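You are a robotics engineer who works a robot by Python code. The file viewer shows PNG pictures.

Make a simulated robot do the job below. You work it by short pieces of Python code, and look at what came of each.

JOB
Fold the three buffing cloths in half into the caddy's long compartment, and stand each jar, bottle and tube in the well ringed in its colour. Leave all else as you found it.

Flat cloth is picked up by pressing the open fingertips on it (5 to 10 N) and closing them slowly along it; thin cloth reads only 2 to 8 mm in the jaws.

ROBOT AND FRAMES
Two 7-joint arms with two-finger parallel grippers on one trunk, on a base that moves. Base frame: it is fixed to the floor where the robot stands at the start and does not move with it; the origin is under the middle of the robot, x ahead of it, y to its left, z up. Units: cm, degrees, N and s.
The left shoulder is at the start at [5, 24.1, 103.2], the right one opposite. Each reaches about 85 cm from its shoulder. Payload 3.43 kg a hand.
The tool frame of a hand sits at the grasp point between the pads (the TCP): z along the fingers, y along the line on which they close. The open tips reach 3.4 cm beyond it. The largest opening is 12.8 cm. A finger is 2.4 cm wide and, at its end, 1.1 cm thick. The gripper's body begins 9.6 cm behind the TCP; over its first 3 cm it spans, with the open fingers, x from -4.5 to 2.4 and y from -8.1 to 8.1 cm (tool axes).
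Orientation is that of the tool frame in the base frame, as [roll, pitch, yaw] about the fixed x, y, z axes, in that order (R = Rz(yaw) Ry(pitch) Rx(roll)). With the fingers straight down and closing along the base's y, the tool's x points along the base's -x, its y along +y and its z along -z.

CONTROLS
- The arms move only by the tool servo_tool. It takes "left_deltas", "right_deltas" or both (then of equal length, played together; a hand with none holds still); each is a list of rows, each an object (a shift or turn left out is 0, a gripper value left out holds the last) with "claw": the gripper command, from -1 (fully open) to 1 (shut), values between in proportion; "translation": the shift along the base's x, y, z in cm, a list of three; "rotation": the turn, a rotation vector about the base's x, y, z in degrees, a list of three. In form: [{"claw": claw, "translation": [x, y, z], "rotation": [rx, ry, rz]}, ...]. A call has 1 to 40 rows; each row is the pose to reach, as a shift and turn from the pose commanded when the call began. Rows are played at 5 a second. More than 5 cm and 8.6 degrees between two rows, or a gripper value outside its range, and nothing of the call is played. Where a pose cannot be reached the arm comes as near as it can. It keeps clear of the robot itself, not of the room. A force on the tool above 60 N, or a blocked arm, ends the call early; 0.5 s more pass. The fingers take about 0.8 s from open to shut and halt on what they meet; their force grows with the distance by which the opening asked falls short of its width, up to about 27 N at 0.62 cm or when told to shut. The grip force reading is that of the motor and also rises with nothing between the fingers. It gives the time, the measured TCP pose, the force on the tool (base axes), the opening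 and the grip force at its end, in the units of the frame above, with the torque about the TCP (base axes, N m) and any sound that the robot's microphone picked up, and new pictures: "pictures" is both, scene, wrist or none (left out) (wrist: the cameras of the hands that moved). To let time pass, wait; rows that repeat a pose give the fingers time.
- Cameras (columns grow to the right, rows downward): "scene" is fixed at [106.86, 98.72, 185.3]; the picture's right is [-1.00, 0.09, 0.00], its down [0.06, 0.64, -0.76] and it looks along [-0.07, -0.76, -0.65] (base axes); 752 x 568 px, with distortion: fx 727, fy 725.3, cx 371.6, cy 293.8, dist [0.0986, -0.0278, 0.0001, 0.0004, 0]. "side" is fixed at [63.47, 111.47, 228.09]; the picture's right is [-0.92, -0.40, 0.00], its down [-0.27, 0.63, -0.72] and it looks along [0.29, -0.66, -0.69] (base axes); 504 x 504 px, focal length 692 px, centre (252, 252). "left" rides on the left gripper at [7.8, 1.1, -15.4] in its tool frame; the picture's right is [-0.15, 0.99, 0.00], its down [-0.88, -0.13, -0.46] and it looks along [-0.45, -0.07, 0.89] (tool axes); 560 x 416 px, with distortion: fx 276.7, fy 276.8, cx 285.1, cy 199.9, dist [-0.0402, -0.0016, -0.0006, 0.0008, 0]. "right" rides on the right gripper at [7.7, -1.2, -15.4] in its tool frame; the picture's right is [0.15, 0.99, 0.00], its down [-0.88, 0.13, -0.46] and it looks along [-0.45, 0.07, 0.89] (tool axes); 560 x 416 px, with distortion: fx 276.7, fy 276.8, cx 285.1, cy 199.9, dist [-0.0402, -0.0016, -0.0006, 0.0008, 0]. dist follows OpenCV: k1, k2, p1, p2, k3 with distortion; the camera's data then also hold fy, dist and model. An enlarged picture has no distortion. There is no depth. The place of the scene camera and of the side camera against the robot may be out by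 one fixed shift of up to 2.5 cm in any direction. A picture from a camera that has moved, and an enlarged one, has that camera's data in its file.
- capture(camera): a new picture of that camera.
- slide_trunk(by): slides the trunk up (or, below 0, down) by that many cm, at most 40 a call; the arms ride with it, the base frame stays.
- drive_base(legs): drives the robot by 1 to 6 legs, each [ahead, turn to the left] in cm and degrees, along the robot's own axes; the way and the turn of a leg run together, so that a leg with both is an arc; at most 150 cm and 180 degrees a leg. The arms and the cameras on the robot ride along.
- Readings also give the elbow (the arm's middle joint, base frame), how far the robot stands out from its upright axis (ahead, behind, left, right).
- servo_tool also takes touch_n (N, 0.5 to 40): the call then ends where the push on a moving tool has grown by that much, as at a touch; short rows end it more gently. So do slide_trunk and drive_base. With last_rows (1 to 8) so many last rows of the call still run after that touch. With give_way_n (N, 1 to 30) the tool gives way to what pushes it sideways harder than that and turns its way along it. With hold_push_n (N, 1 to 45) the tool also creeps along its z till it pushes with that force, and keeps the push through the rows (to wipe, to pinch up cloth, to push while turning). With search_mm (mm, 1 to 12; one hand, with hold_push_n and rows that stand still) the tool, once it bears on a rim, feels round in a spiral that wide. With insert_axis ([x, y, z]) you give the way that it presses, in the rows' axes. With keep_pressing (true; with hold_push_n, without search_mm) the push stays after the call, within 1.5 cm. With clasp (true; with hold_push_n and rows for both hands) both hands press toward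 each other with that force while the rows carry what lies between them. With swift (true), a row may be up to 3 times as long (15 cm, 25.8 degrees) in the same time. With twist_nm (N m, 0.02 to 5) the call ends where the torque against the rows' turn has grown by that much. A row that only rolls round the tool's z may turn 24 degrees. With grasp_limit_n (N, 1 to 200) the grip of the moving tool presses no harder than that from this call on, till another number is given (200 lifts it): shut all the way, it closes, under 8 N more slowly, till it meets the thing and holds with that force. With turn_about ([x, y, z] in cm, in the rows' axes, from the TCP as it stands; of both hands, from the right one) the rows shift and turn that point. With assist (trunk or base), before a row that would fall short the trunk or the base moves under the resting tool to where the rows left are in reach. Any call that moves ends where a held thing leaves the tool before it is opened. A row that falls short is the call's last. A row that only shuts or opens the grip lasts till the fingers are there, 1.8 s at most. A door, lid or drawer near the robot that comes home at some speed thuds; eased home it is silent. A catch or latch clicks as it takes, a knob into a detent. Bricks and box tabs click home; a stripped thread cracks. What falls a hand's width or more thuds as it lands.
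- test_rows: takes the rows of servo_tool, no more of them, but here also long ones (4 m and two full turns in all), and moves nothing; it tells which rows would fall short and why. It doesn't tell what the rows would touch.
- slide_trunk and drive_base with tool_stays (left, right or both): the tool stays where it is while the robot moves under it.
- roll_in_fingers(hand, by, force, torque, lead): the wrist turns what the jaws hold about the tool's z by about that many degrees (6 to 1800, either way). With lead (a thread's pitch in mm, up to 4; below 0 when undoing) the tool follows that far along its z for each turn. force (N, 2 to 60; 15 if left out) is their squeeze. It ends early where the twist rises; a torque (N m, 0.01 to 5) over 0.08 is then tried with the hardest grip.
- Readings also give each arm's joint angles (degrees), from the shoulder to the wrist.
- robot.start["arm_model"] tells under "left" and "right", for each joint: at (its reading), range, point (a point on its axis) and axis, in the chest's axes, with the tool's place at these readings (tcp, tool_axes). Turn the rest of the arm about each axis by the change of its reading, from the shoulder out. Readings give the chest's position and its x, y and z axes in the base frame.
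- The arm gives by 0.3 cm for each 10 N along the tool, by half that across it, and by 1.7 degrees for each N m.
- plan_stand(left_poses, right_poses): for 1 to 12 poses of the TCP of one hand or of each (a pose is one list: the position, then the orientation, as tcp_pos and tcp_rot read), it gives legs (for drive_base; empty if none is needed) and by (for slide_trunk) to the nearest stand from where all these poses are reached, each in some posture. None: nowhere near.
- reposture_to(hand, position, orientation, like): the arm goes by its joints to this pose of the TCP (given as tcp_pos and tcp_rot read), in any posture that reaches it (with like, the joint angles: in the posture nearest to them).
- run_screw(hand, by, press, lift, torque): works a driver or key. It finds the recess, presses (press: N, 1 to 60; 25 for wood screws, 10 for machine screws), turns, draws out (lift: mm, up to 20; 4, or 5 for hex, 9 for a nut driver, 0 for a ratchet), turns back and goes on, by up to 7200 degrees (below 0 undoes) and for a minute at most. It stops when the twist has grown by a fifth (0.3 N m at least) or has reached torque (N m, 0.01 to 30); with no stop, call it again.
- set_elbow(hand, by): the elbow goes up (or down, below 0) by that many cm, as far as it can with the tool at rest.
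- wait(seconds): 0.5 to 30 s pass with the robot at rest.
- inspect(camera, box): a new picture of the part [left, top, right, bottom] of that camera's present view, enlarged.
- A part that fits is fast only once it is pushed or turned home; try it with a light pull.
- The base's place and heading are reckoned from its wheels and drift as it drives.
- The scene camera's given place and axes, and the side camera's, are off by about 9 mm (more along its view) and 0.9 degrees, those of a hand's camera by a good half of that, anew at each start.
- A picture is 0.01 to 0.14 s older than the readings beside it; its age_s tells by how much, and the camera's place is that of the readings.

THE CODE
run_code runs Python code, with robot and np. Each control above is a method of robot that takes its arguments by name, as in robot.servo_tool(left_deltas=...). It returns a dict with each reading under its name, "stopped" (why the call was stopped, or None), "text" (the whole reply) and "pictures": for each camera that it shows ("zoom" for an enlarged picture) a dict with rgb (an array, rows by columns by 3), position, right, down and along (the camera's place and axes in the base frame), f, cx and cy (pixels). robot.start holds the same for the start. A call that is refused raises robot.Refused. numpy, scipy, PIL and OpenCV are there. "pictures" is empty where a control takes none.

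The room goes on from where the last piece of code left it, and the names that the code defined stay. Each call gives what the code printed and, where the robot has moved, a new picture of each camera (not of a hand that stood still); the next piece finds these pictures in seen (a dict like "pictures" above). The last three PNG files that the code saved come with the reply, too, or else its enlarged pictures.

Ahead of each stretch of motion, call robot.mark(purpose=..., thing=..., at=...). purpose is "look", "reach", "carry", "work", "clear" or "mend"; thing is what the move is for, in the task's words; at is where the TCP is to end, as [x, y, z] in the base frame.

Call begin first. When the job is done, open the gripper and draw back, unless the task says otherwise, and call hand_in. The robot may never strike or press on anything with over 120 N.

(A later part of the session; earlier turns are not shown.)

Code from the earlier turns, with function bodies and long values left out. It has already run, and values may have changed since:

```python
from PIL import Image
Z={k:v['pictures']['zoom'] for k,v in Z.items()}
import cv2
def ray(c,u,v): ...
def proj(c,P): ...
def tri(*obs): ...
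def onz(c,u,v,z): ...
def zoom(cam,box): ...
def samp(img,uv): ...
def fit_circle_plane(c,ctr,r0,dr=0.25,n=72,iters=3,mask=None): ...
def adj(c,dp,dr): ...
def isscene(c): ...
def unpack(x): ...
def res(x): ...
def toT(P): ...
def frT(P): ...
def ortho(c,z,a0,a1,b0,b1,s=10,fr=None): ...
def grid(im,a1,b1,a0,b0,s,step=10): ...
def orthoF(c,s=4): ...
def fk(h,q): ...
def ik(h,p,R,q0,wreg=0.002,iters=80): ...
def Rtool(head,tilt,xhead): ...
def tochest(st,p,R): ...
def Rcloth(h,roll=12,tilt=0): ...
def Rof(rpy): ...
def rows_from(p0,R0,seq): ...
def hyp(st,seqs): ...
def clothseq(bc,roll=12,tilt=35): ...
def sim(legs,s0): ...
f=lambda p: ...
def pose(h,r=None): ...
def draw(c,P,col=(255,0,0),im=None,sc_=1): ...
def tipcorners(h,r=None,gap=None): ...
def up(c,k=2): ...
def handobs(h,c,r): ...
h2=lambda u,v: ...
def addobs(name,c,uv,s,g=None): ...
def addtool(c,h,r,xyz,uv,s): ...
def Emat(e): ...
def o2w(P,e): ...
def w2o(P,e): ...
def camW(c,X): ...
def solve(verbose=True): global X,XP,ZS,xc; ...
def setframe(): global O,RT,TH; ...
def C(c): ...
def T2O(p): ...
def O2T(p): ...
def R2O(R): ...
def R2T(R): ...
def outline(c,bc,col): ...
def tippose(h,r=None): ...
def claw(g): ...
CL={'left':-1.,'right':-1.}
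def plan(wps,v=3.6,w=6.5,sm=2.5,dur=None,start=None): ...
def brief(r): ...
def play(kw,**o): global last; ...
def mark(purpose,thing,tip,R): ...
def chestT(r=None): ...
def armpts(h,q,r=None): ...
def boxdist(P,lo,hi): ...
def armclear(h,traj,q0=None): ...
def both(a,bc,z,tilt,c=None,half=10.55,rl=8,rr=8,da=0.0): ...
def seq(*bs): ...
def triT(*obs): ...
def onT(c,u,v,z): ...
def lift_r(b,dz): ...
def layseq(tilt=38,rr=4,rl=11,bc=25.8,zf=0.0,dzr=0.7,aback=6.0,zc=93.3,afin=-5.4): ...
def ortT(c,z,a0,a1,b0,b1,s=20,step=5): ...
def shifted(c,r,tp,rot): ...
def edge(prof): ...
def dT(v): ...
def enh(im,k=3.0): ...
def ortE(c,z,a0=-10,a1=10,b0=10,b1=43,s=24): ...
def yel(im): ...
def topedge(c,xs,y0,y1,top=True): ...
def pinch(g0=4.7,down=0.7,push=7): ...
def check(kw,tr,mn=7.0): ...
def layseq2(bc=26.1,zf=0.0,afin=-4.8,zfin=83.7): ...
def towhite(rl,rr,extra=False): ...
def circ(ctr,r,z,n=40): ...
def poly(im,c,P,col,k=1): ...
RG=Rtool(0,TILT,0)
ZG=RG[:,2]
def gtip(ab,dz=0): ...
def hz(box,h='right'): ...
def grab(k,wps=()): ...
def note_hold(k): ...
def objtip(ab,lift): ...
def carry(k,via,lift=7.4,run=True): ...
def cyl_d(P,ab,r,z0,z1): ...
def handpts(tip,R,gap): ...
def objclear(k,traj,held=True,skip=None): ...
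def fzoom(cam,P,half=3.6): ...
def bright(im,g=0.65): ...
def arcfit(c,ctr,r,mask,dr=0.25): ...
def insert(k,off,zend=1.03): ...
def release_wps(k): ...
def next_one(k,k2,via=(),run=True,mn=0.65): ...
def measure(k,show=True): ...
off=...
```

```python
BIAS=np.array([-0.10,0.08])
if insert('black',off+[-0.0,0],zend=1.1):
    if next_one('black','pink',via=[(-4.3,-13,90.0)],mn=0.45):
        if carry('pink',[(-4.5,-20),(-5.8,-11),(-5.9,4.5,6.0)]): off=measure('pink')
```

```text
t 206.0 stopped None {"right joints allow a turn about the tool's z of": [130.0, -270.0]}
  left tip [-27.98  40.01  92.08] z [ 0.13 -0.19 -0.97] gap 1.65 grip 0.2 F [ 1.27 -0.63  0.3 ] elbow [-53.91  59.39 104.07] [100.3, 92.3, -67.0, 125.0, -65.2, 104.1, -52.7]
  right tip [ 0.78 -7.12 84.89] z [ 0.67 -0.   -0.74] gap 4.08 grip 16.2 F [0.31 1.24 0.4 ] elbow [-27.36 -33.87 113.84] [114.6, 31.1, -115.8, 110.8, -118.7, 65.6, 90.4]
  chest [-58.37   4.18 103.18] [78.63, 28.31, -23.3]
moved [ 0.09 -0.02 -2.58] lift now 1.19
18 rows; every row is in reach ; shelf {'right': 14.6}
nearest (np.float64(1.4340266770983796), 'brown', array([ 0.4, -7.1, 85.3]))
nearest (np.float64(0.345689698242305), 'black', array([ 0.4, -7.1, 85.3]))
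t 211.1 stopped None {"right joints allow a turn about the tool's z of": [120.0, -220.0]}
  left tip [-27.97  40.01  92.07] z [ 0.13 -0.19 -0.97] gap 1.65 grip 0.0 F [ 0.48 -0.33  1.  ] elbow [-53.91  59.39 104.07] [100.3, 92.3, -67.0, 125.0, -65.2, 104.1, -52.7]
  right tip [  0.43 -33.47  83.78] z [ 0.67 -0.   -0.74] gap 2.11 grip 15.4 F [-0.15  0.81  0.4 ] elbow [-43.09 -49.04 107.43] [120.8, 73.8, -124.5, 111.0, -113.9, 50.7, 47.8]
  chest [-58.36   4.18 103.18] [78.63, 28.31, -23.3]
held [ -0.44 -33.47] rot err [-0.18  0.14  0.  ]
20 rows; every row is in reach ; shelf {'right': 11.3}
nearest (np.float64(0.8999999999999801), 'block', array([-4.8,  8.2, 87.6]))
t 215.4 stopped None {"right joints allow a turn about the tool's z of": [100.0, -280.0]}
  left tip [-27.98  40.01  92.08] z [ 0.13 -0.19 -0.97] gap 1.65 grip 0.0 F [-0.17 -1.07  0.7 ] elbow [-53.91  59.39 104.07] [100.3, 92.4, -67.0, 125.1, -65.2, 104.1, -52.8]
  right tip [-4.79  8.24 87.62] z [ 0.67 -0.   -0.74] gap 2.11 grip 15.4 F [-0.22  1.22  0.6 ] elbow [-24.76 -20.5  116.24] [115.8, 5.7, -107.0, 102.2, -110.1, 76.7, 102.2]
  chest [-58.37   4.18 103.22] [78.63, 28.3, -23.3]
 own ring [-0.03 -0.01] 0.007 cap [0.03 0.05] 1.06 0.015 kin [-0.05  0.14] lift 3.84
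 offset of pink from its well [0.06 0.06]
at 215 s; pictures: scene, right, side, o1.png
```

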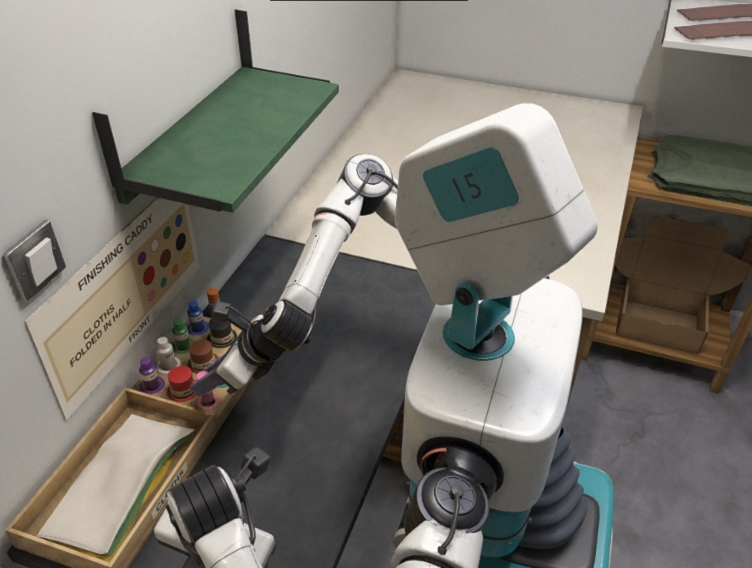

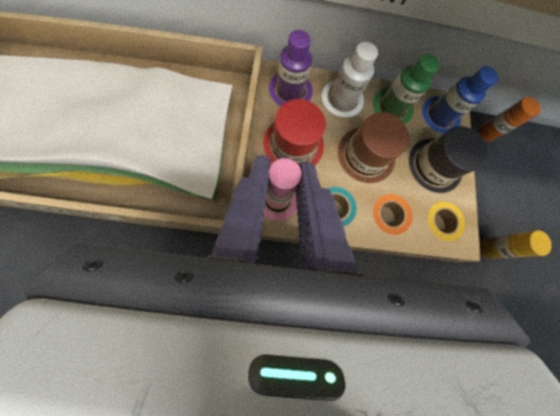

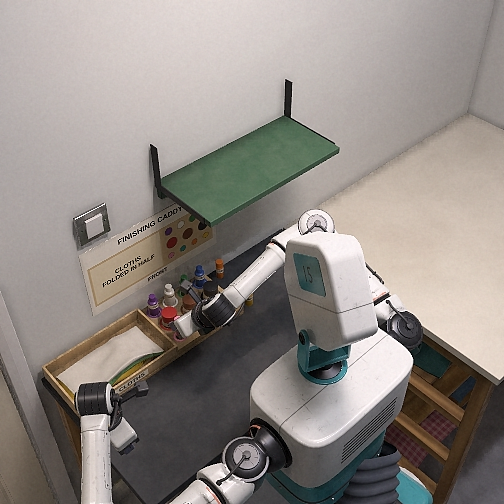

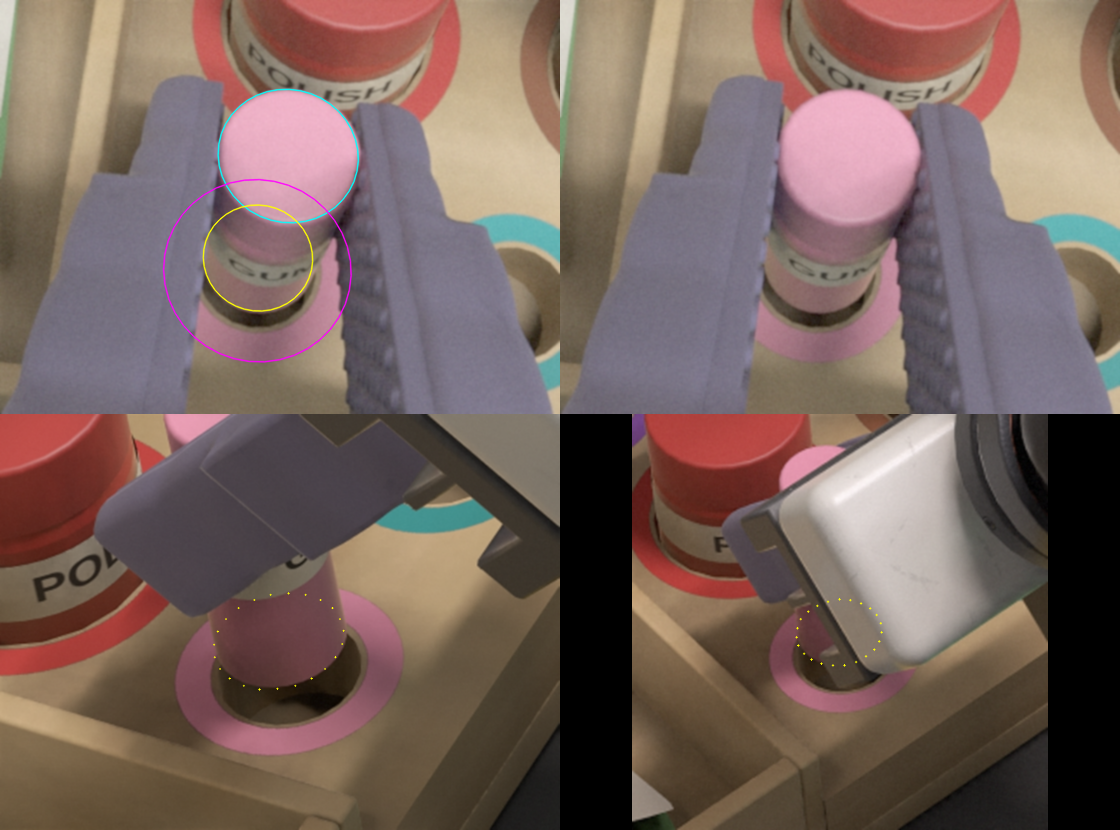

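```python
if insert('pink',off+[-0.02,0],zend=1.1):
    if next_one('pink','teal',via=[(-10,2,90.2),(-11.3,-32,89.3)],mn=0.45):
        if carry('teal',[(-6.5,-16),(-5.9,-1.5,6.0)]): off=measure('teal')
```

```text
t 217.2 stopped None {"right joints allow a turn about the tool's z of": [100.0, -280.0]}
  left tip [-27.98  40.01  92.08] z [ 0.13 -0.19 -0.97] gap 1.65 grip 0.0 F [ 0.04 -1.3   0.8 ] elbow [-53.91  59.39 104.07] [100.3, 92.4, -67.0, 125.1, -65.2, 104.1, -52.8]
  right tip [-4.8   8.15 84.95] z [ 0.67 -0.   -0.74] gap 2.11 grip 15.0 F [-0.15  0.81  1.5 ] elbow [-24.12 -20.21 114.84] [113.1, 5.1, -109.2, 102.9, -113.5, 75.8, 104.8]
  chest [-58.37   4.18 103.22] [78.63, 28.31, -23.3]
moved [-0.01 -0.09 -2.67] lift now 1.17
24 rows; every row is in reach ; shelf {'right': 14.0}
nearest (np.float64(0.7153066533764214), 'box', array([-5.2,  8.1, 85.4]))
nearest (np.float64(0.3155202499740839), 'pink', array([-5.2,  8.1, 85.4]))
t 223.5 stopped None {"right joints allow a turn about the tool's z of": [140.0, -200.0]}
  left tip [-27.98  40.01  92.08] z [ 0.13 -0.19 -0.97] gap 1.65 grip 0.1 F [ 0.17 -0.36 -0.6 ] elbow [-53.95  59.48 104.07] [100.3, 92.4, -67.0, 125.1, -65.3, 104.0, -52.8]
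  right tip [ -7.18 -38.5   83.77] z [ 0.67  0.   -0.74] gap 2.11 grip 15.2 F [-0.21  0.45 -0.7 ] elbow [-52.68 -50.88 101.72] [126.0, 95.2, -123.1, 121.4, -113.0, 57.4, 33.8]
  chest [-58.37   4.18 103.25] [78.63, 28.31, -23.3]
held [ -7.97 -38.5 ] rot err [-0.03 -0.16  0.14]
20 rows; every row is in reach ; shelf {'right': 14.8}
nearest (np.float64(0.9000000000000086), 'block', array([-4.9,  2.8, 87.6]))
t 227.9 stopped None {"right joints allow a turn about the tool's z of": [100.0, -280.0]}
  left tip [-27.98  40.01  92.07] z [ 0.13 -0.19 -0.97] gap 1.65 grip 0.1 F [0.4  0.07 1.1 ] elbow [-53.95  59.48 104.07] [100.3, 92.4, -67.0, 125.1, -65.3, 104.0, -52.8]
  right tip [-4.88  2.78 87.57] z [ 0.67  0.   -0.74] gap 2.11 grip 15.3 F [-0.15  0.81 -0.7 ] elbow [-25.67 -25.74 116.94] [118.0, 15.3, -109.9, 111.3, -111.9, 74.4, 102.2]
  chest [-58.37   4.18 103.23] [78.63, 28.31, -23.3]
 own ring [-0.03 -0.01] 0.005 cap [ 0.04 -0.03] 1.06 0.012 kin [-0.07  0.07] lift 3.79
 offset of teal from its well [ 0.07 -0.01]
at 228 s; pictures: scene, right, side, o1.png
```

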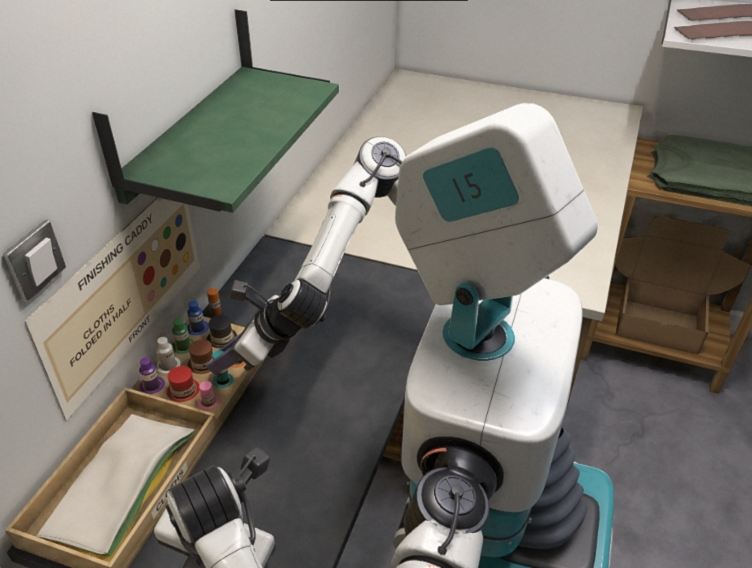

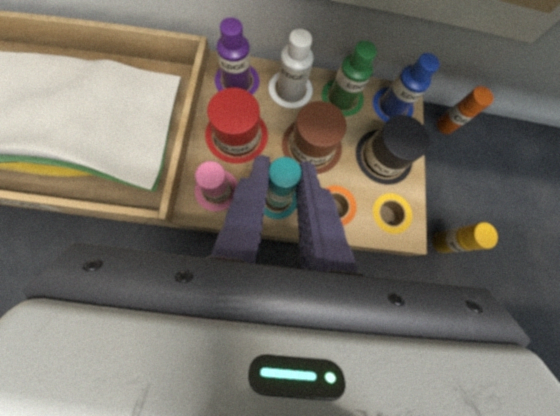

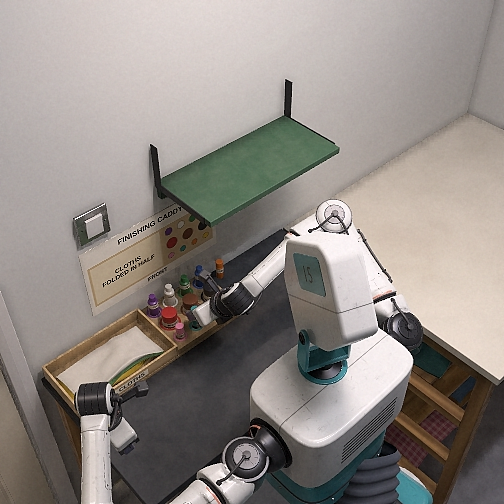

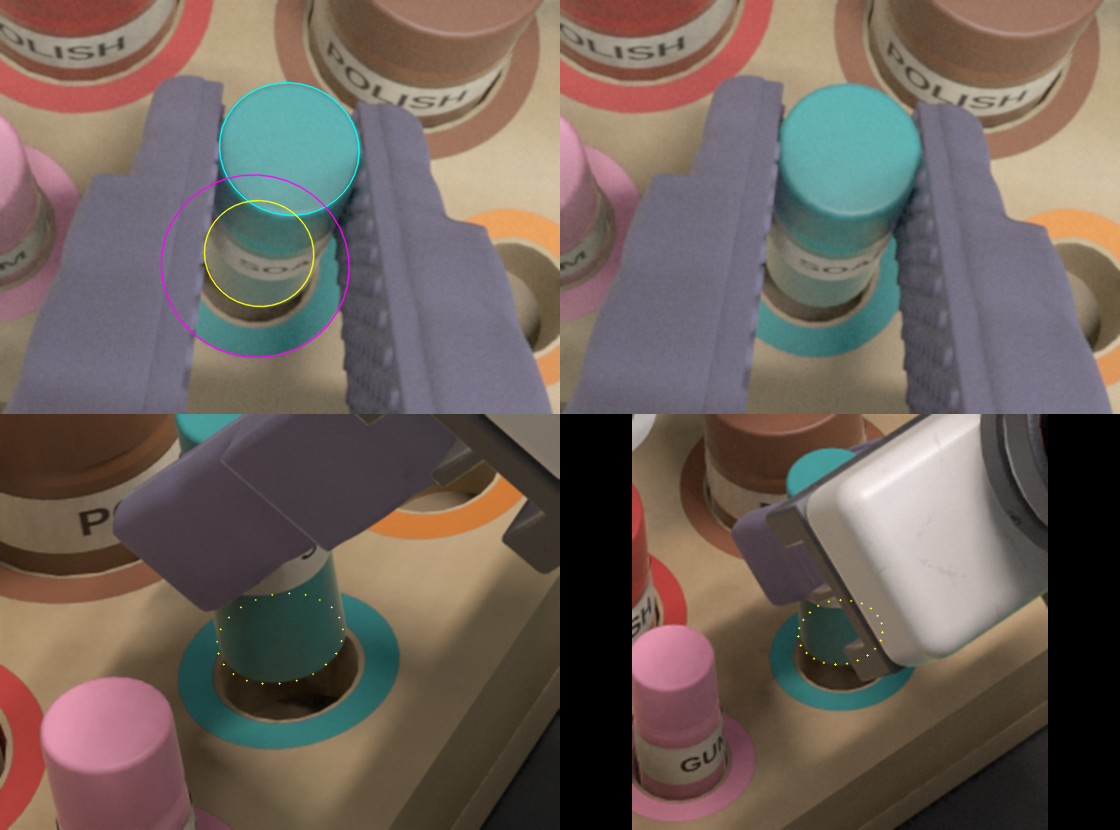

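```python
if insert('teal',off+[-0.01,0],zend=1.1):
    if next_one('teal','orange',via=[(-8,-6,90.3),(-2,-15,90.3)],mn=0.45):
        if carry('orange',[(-2.5,-14.8),(-5.8,-8,6.6)]): off=measure('orange')
```

```text
t 229.8 stopped None {"right joints allow a turn about the tool's z of": [110.0, -290.0]}
  left tip [-27.99  40.    92.08] z [ 0.13 -0.19 -0.97] gap 1.65 grip 0.0 F [ 0.84 -0.17  1.2 ] elbow [-53.95  59.48 104.07] [100.3, 92.4, -67.0, 125.1, -65.3, 104.0, -52.8]
  right tip [-4.92  2.82 84.97] z [ 0.67  0.   -0.74] gap 2.11 grip 15.1 F [0.3  1.02 1.6 ] elbow [-24.99 -25.32 115.54] [115.2, 14.5, -111.8, 111.8, -115.8, 73.8, 105.0]
  chest [-58.38   4.18 103.24] [78.63, 28.31, -23.3]
moved [-0.04  0.04 -2.6 ] lift now 1.19
18 rows; every row is in reach ; shelf {'right': 11.8}
nearest (np.float64(1.1884969989307024), 'wall', array([  7.4, -15.9,  83.8]))
nearest (np.float64(0.32037509384391605), 'teal', array([-5.3,  2.8, 85.4]))
t 235.0 stopped None {"right joints allow a turn about the tool's z of": [110.0, -250.0]}
  left tip [-27.98  40.01  92.08] z [ 0.13 -0.19 -0.97] gap 1.65 grip 0.1 F [ 0.1  -0.94  0.2 ] elbow [-53.91  59.39 104.07] [100.3, 92.3, -66.9, 125.0, -65.2, 104.2, -52.7]
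  right tip [  7.37 -15.95  83.71] z [ 0.66 -0.   -0.75] gap 2.11 grip 16.0 F [0.13 1.16 0.6 ] elbow [-29.26 -38.14 111.44] [111.6, 40.5, -118.1, 99.3, -116.8, 54.8, 72.5]
  chest [-58.37   4.17 103.17] [78.63, 28.31, -23.3]
held [  6.55 -15.95] rot err [-0.1   0.34 -0.03]
14 rows; every row is in reach ; shelf {'right': 8.8}
nearest (np.float64(0.9000000000000228), 'block', array([-4.9, -2.6, 87.5]))
t 238.1 stopped None {"right joints allow a turn about the tool's z of": [110.0, -280.0]}
  left tip [-27.98  40.01  92.07] z [ 0.13 -0.19 -0.97] gap 1.65 grip 0.1 F [ 0.25 -0.55  1.2 ] elbow [-53.95  59.48 104.07] [100.3, 92.4, -67.0, 125.1, -65.3, 104.0, -52.8]
  right tip [-4.86 -2.59 87.53] z [ 0.67 -0.   -0.75] gap 2.11 grip 16.0 F [-0.38  1.8  -1.4 ] elbow [-27.16 -30.92 116.54] [118.8, 25.3, -111.5, 117.7, -113.7, 73.2, 99.1]
  chest [-58.36   4.18 103.25] [78.63, 28.31, -23.3]
 own ring [-0.02 -0.02] 0.006 cap [ 0.03 -0.01] 1.06 0.015 kin [-0.08  0.11] lift 3.82
 offset of orange from its well [0.04 0.01]
at 238 s; pictures: scene, right, side, o1.png
```

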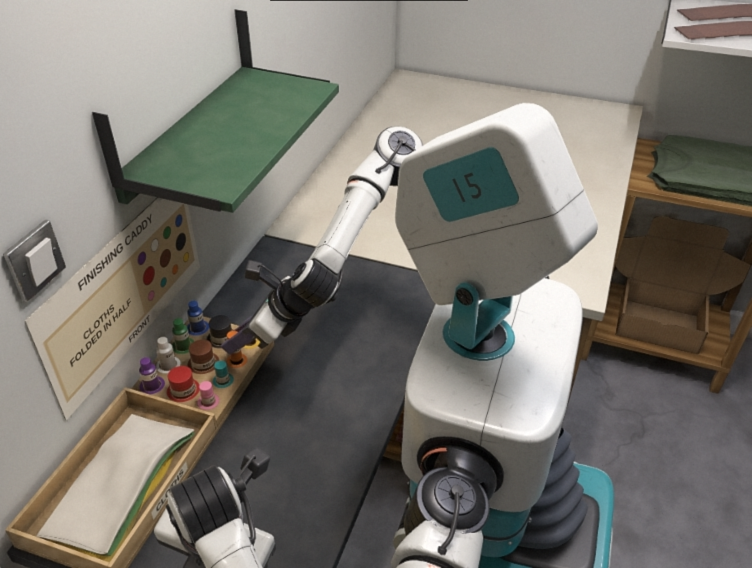

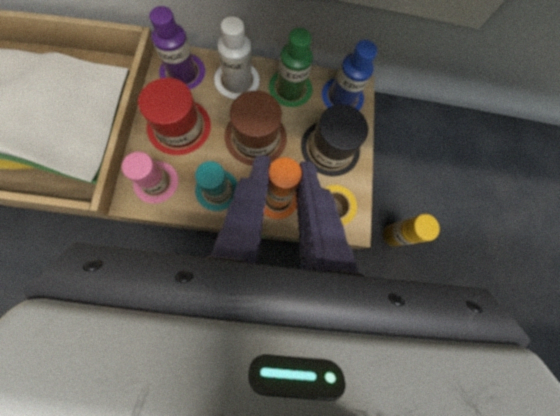

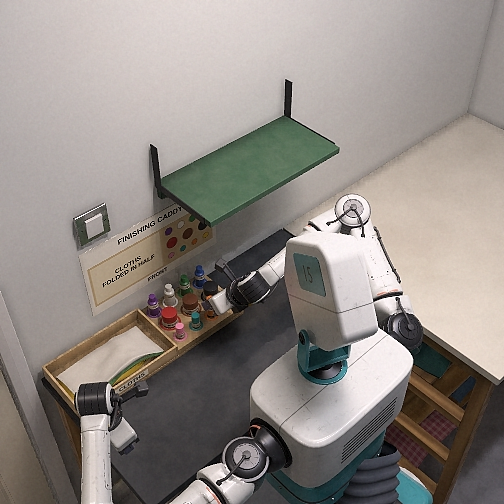

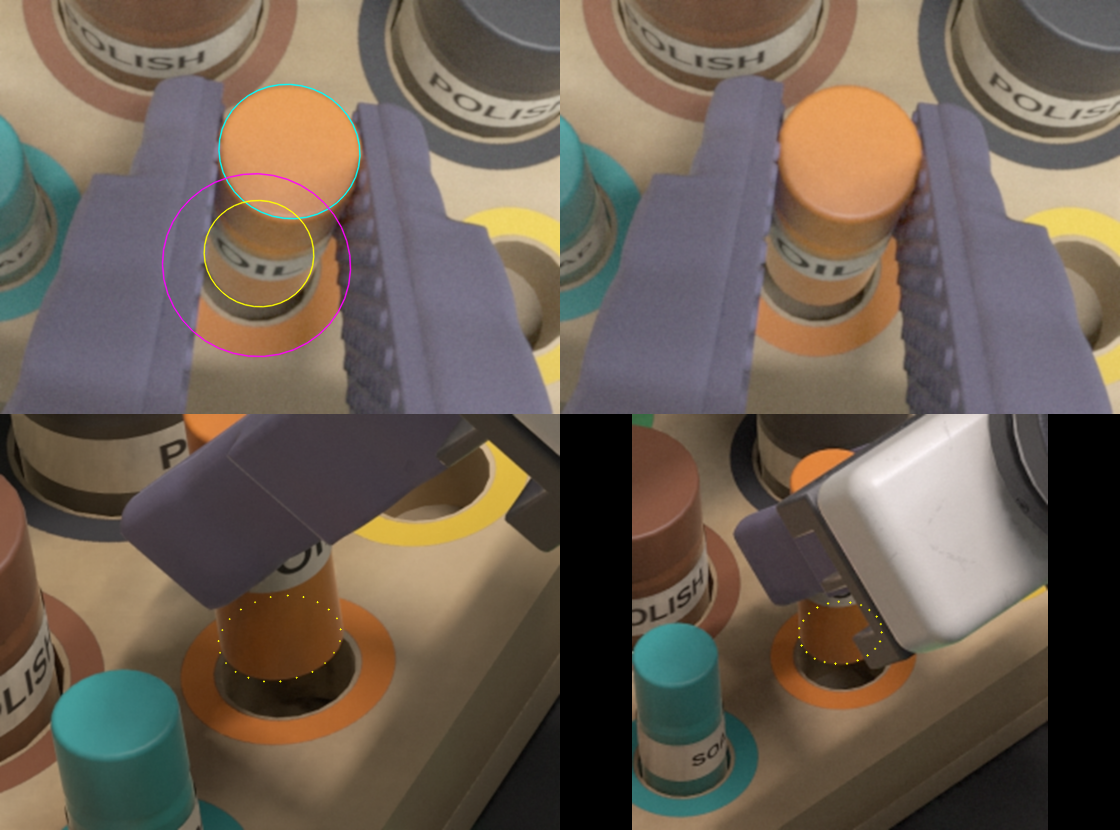

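```python
if insert('orange',off,zend=1.1):
    if next_one('orange','yellow',via=[],mn=0.45):
        if carry('yellow',[],lift=5.6): off=measure('yellow')
```

```text
t 240.0 stopped None {"right joints allow a turn about the tool's z of": [110.0, -290.0]}
  left tip [-27.98  40.01  92.08] z [ 0.13 -0.19 -0.97] gap 1.65 grip 0.0 F [ 0.07 -0.4   1.2 ] elbow [-53.95  59.48 104.07] [100.3, 92.4, -67.0, 125.1, -65.3, 104.0, -52.8]
  right tip [-4.92 -2.54 84.89] z [ 0.67 -0.   -0.75] gap 2.11 grip 15.9 F [0.18 1.29 0.9 ] elbow [-26.34 -30.55 115.14] [115.7, 24.6, -113.3, 118.3, -118.1, 72.8, 102.0]
  chest [-58.37   4.18 103.25] [78.63, 28.31, -23.3]
moved [-0.06  0.04 -2.64] lift now 1.18
14 rows; every row is in reach ; shelf {'right': 16.0}
nearest (np.float64(1.0180424544354143), 'block', array([ -6.4, -14.9,  83.8]))
nearest (np.float64(0.27361280053660564), 'orange', array([-5.3, -2.5, 85.3]))
t 244.8 stopped None {"right joints allow a turn about the tool's z of": [90.0, -280.0]}
  left tip [-27.98  40.01  92.08] z [ 0.13 -0.19 -0.97] gap 1.65 grip 0.2 F [0.14 0.17 0.3 ] elbow [-53.95  59.48 104.07] [100.3, 92.4, -67.0, 125.1, -65.3, 104.0, -52.8]
  right tip [ -6.37 -14.98  83.73] z [ 0.67  0.   -0.74] gap 2.13 grip 15.7 F [-0.34  0.5  -0.2 ] elbow [-33.58 -42.41 112.14] [117.6, 50.9, -119.6, 131.1, -125.9, 68.0, 90.8]
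  chest [-58.37   4.17 103.24] [78.63, 28.3, -23.3]
held [ -7.24 -14.98] rot err [0.05 0.04 0.1 ]
9 rows; every row is in reach ; shelf {'right': 16.1}
nearest (np.float64(0.8999999999999944), 'block', array([-4.8, -8. , 87.5]))
t 247.1 stopped None {"right joints allow a turn about the tool's z of": [110.0, -280.0]}
  left tip [-27.97  40.    92.08] z [ 0.13 -0.19 -0.97] gap 1.65 grip 0.1 F [-0.39  0.37 -0.2 ] elbow [-53.91  59.39 104.07] [100.3, 92.3, -67.0, 125.1, -65.2, 104.1, -52.7]
  right tip [-4.87 -8.02 87.53] z [ 0.67  0.   -0.74] gap 2.11 grip 15.9 F [-0.46  0.78  0.1 ] elbow [-29.69 -36.24 115.74] [120.3, 36.1, -114.0, 123.2, -115.9, 70.9, 94.4]
  chest [-58.37   4.17 103.19] [78.63, 28.31, -23.3]
 own ring [ 0.01 -0.  ] 0.006 cap [-0.07 -0.05] 1.06 0.014 kin [-0.13  0.08] lift 3.81
 offset of yellow from its well [-0.08 -0.05]
at 247 s; pictures: scene, right, side, o1.png
```

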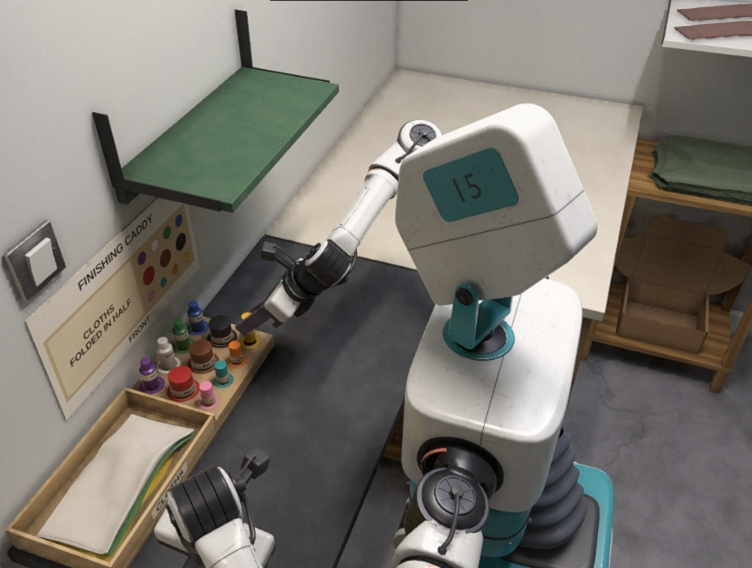

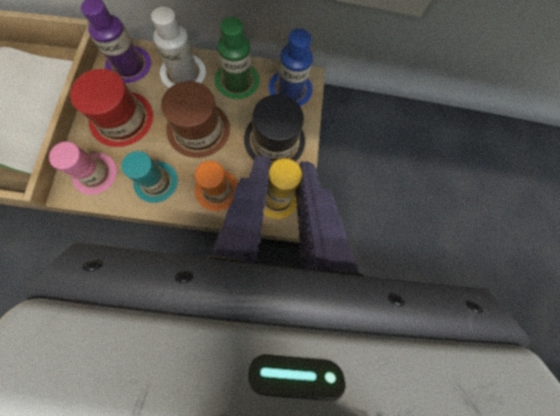

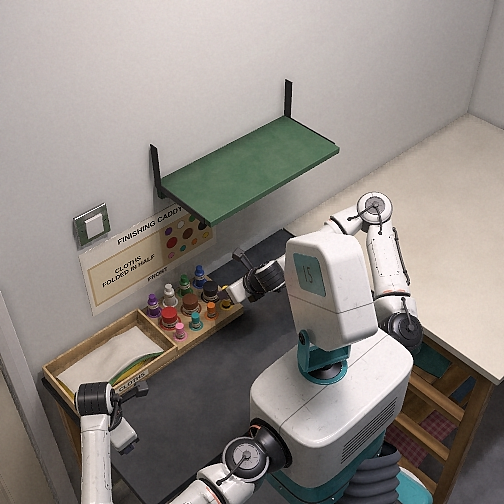

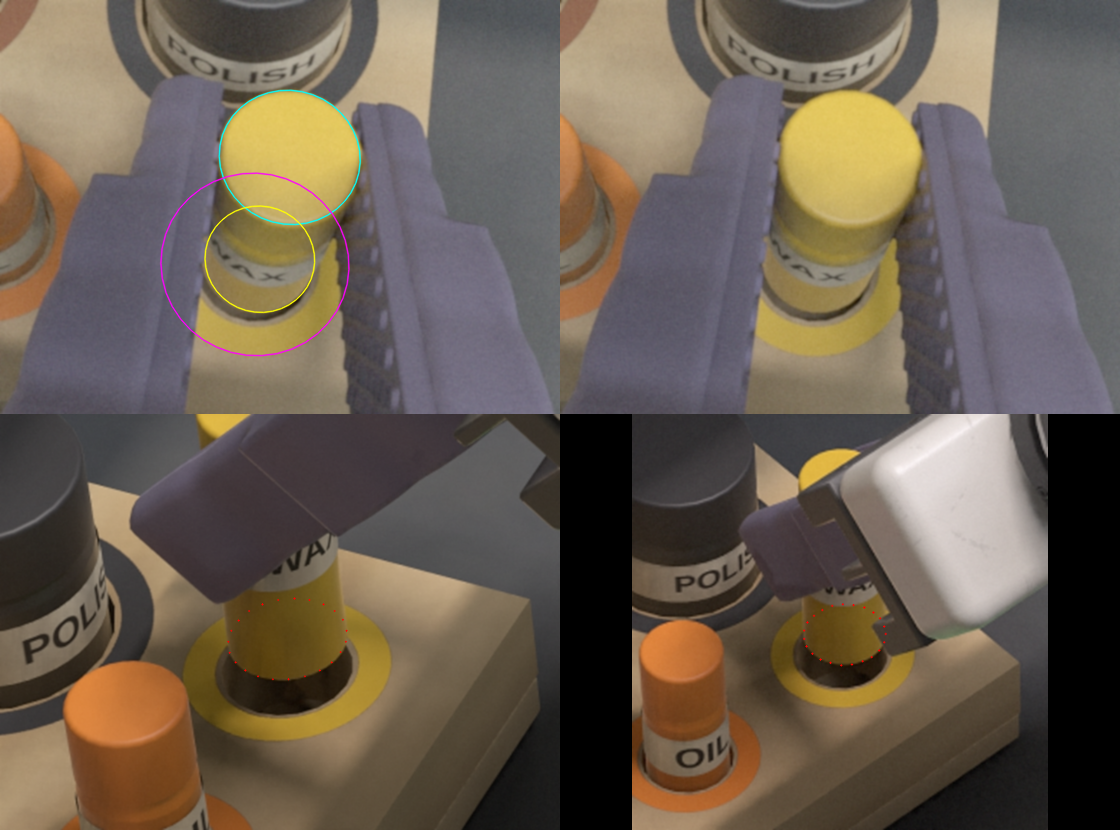

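```python
if insert('yellow',off+[0.01,0],zend=1.1):
    t,R,g=release_wps('yellow');tl,Rl=tippose('left')
    c0=CL['right'];CL['right']=g
    kw,tr=plan({'right':[(t-6.5*ZG,RG,g),([-19,-19,94],Rtool(0,22,0),-1)],'left':[(tl,Rl,None),(tl,Rl,-1)]},v=3.2,sm=2,dur=[2.8,0]);CL['right']=c0
    for i,r in enumerate(kw['right_deltas']): r['claw']=g if i<5 else -1.0
    for i,r in enumerate(kw['left_deltas']): r.clear();r['claw']=CL['left'] if i<5 else -1.0
    tr['right']=[(a,b,r['claw']) for (a,b,_),r in zip(tr['right'],kw['right_deltas'])]
    kw['right_deltas']=[{'claw':g}]+kw['right_deltas'];kw['left_deltas']=[{'claw':CL['left']}]+kw['left_deltas']
    ok=check(kw,tr);cl=objclear('yellow',tr['right'],held=False,skip=('yellow',));objclear('yellow',tr['right'],held=False)
    if ok and cl>0.6:
        mark('clear','yellow tube',[-19,-19,94],Rtool(0,22,0))
        play(kw)
        b=zoom('scene',[115,285,290,430]);a=zoom('side',[130,250,255,365]);b3=zoom('scene',[0,380,230,568])
```

```text
t 249.3 stopped None {"right joints allow a turn about the tool's z of": [120.0, -290.0]}
  left tip [-27.99  40.    92.1 ] z [ 0.13 -0.19 -0.97] gap 1.65 grip 0.0 F [-0.04  0.09  0.2 ] elbow [-53.95  59.48 104.07] [100.3, 92.4, -67.0, 125.1, -65.3, 104.0, -52.8]
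  right tip [-4.76 -7.98 84.93] z [ 0.67  0.   -0.74] gap 2.11 grip 15.2 F [-0.39  1.58  2.1 ] elbow [-28.87 -35.87 114.64] [117.5, 35.4, -116.4, 123.6, -120.8, 69.7, 97.6]
  chest [-58.39   4.18 103.25] [78.63, 28.31, -23.3]
moved [ 0.11  0.04 -2.61] lift now 1.2
11 rows; every row is in reach ; shelf {'right': 17.9, 'left': 50.3}
nearest (np.float64(1.7182231857811467), 'orange', array([-5.1, -8. , 85.4]))
nearest (np.float64(0.3091738203722241), 'yellow', array([-5.1, -8. , 85.4]))
t 252.2 stopped None {"left joints allow a turn about the tool's z of": [120.0, -220.0], "right joints allow a turn about the tool's z of": [100.0, -240.0]}
  left tip [-27.99  40.01  92.07] z [ 0.13 -0.19 -0.97] gap 12.8 grip 0.1 F [ 0.48 -0.33 -0.4 ] elbow [-53.91  59.39 104.07] [100.2, 92.2, -66.9, 125.0, -65.2, 104.2, -52.7]
  right tip [-19.01 -18.98  93.98] z [ 0.37  0.   -0.93] gap 12.8 grip 0.0 F [-0.39  0.37 -0.3 ] elbow [-41.07 -46.25 114.53] [136.4, 62.6, -104.5, 131.6, -76.7, 88.4, 68.4]
  chest [-58.37   4.18 103.22] [78.63, 28.31, -23.3]
at 252 s; pictures: scene, right, left, side, 376_zoom.png, 377_zoom.png, 378_zoom.png
```

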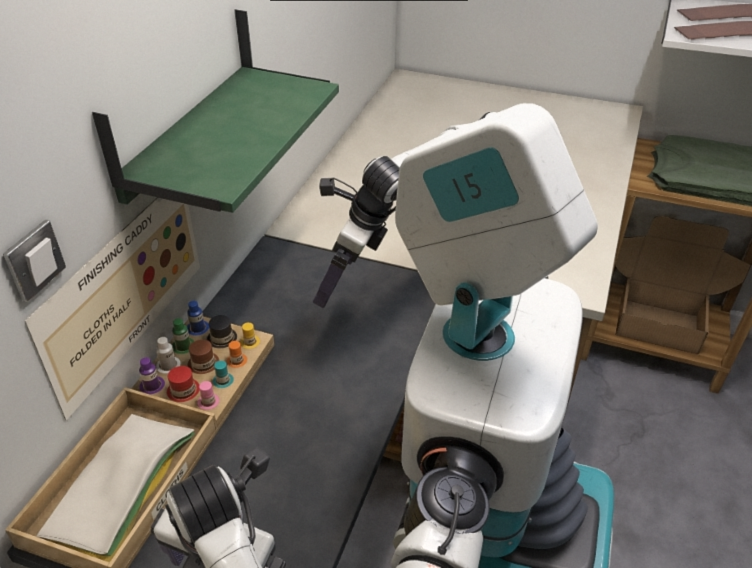

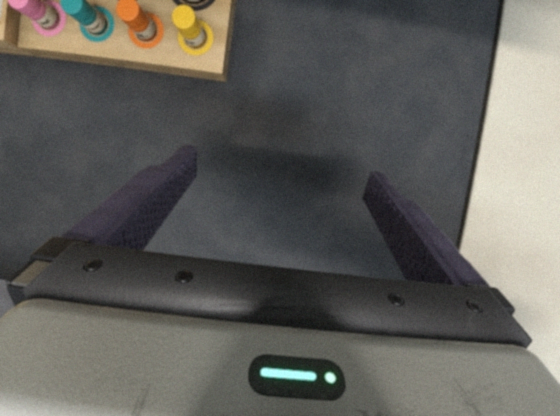

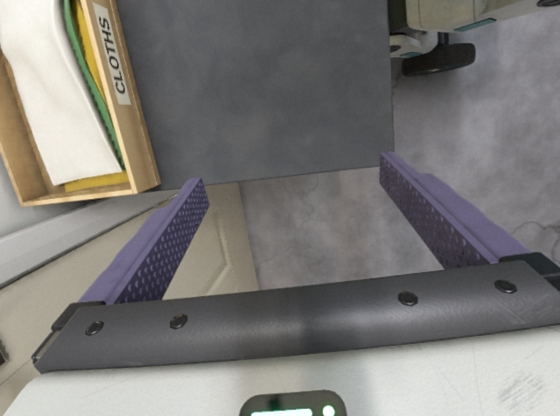

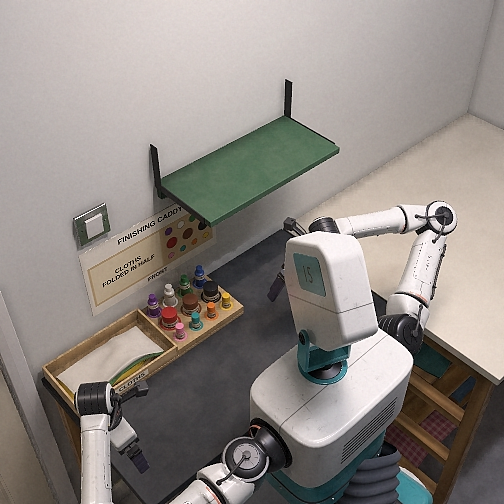

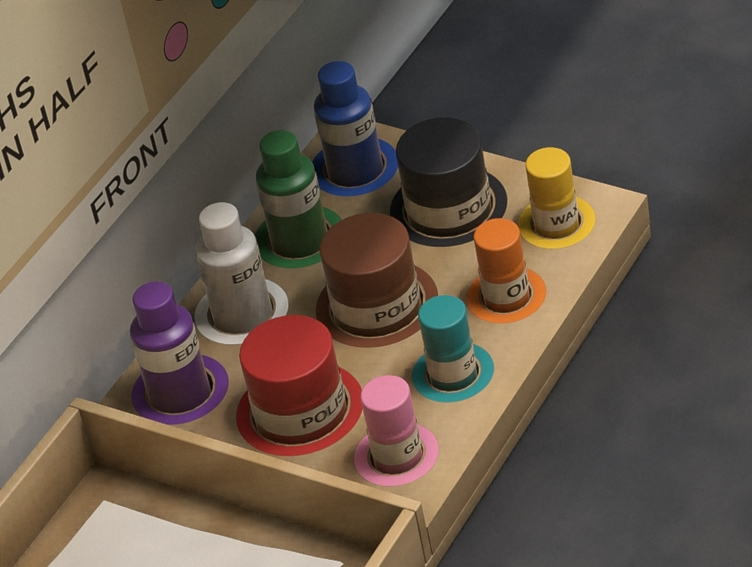

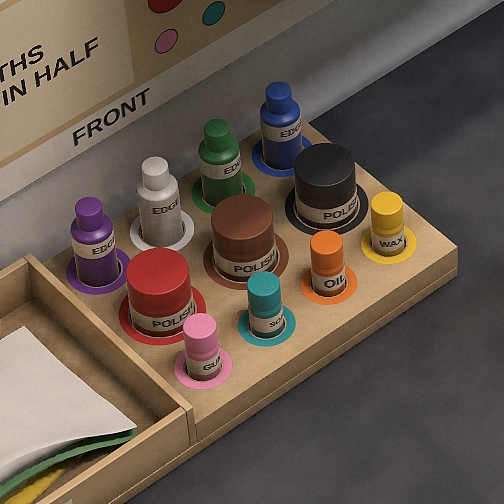

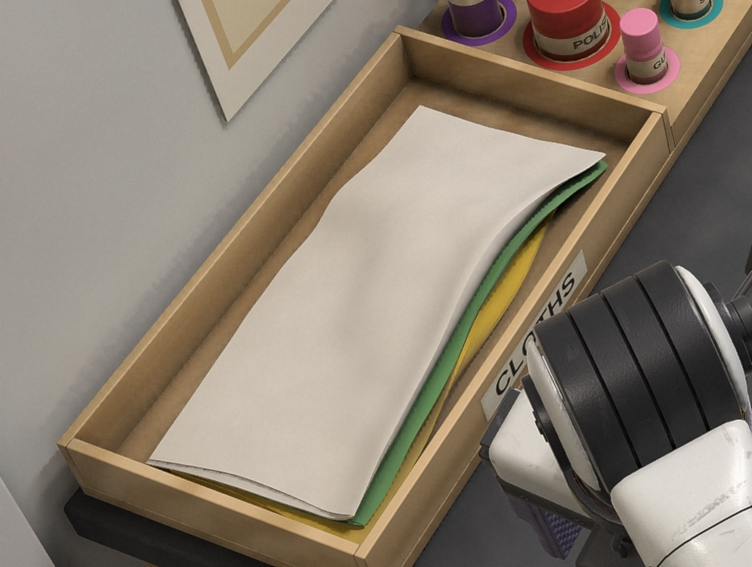

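```python
cL=hz([0,0,200,215],'left');a3=zoom('side',[40,290,190,420]);sw=zoom('scene',[10,180,220,430])
Image.fromarray(cv2.resize(cL['rgb'],None,fx=1.6,fy=1.6,interpolation=cv2.INTER_CUBIC)).save('o1.png')
Image.fromarray(np.vstack([np.hstack([ortE(c,z,s=16) for c in (cL,a3,b3)]) for z in (83,84.5)])).save('o2.png')
Image.fromarray(np.hstack([Z['z3']['rgb'][70:300,40:220],sw['rgb'][70:300,40:220]])).save('o3.png')
print('white corners',triT((b3,420,106),(a3,322,155)),triT((b3,605,153),(a3,416,238)),triT((b3,148,462),(a3,55,326)))
```

```text
white corners (array([ 6.14, 14.41, 81.86]), 0.03) (array([-6.23, 14.17, 82.52]), 0.06) (array([ 5.51, 39.35, 82.42]), 0.05)
at 252 s; pictures: o1.png, o2.png, o3.png
```

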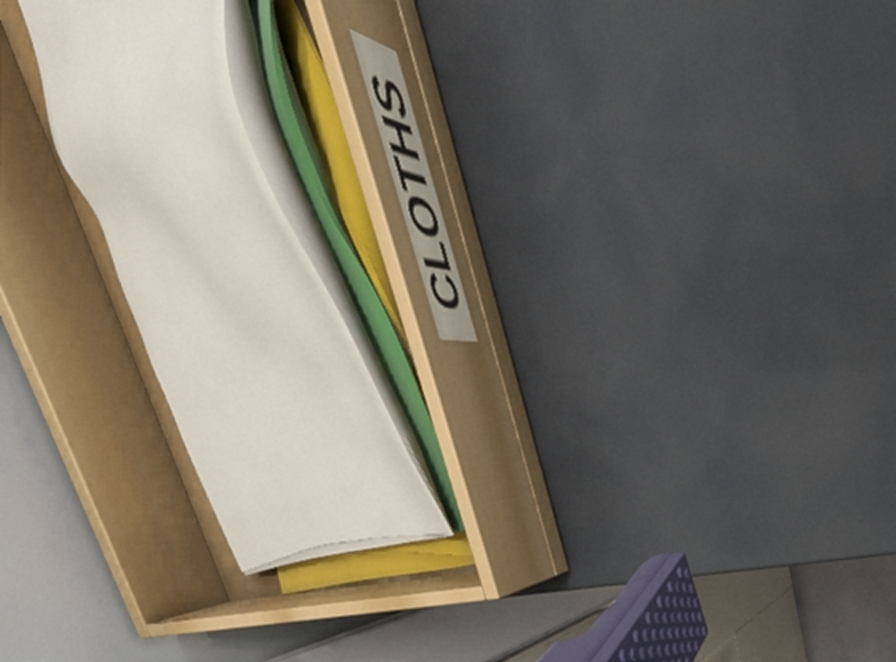

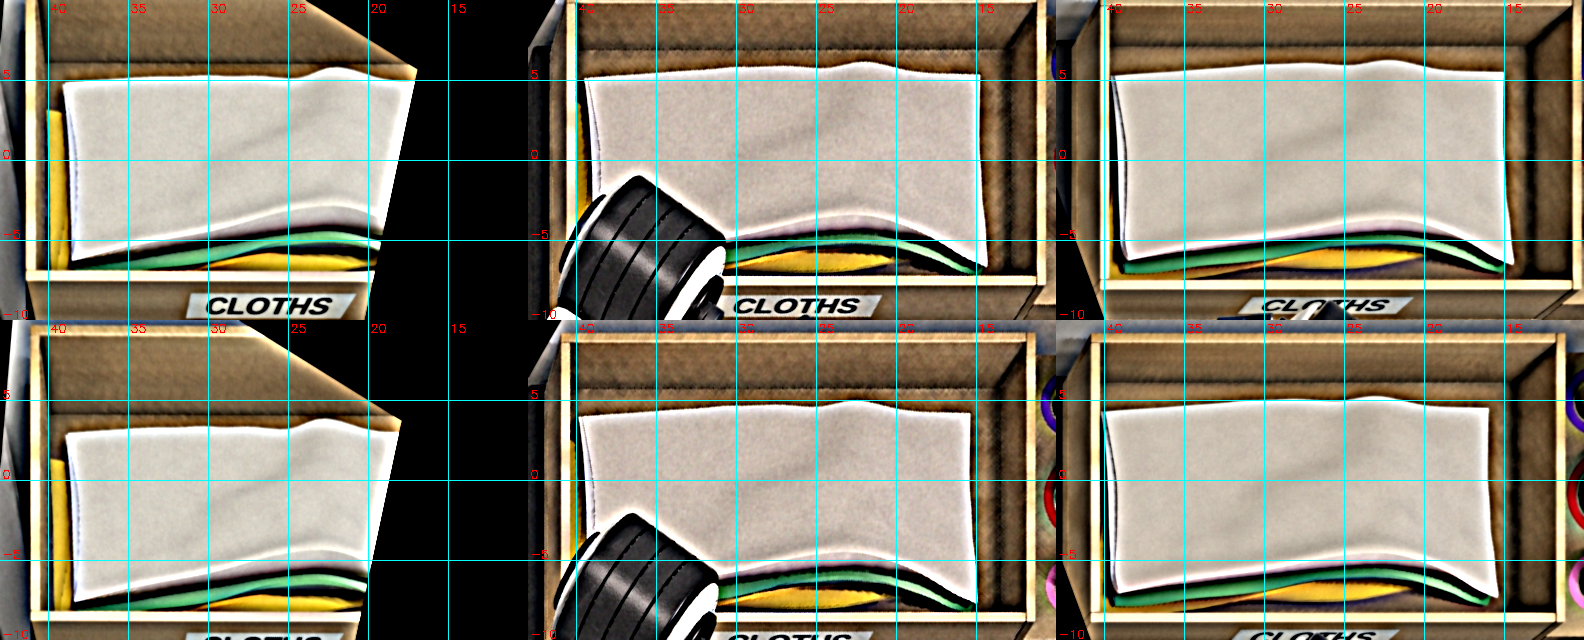

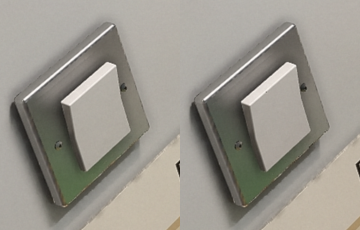

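Request:
hand_in()

```text
Handed in.
```

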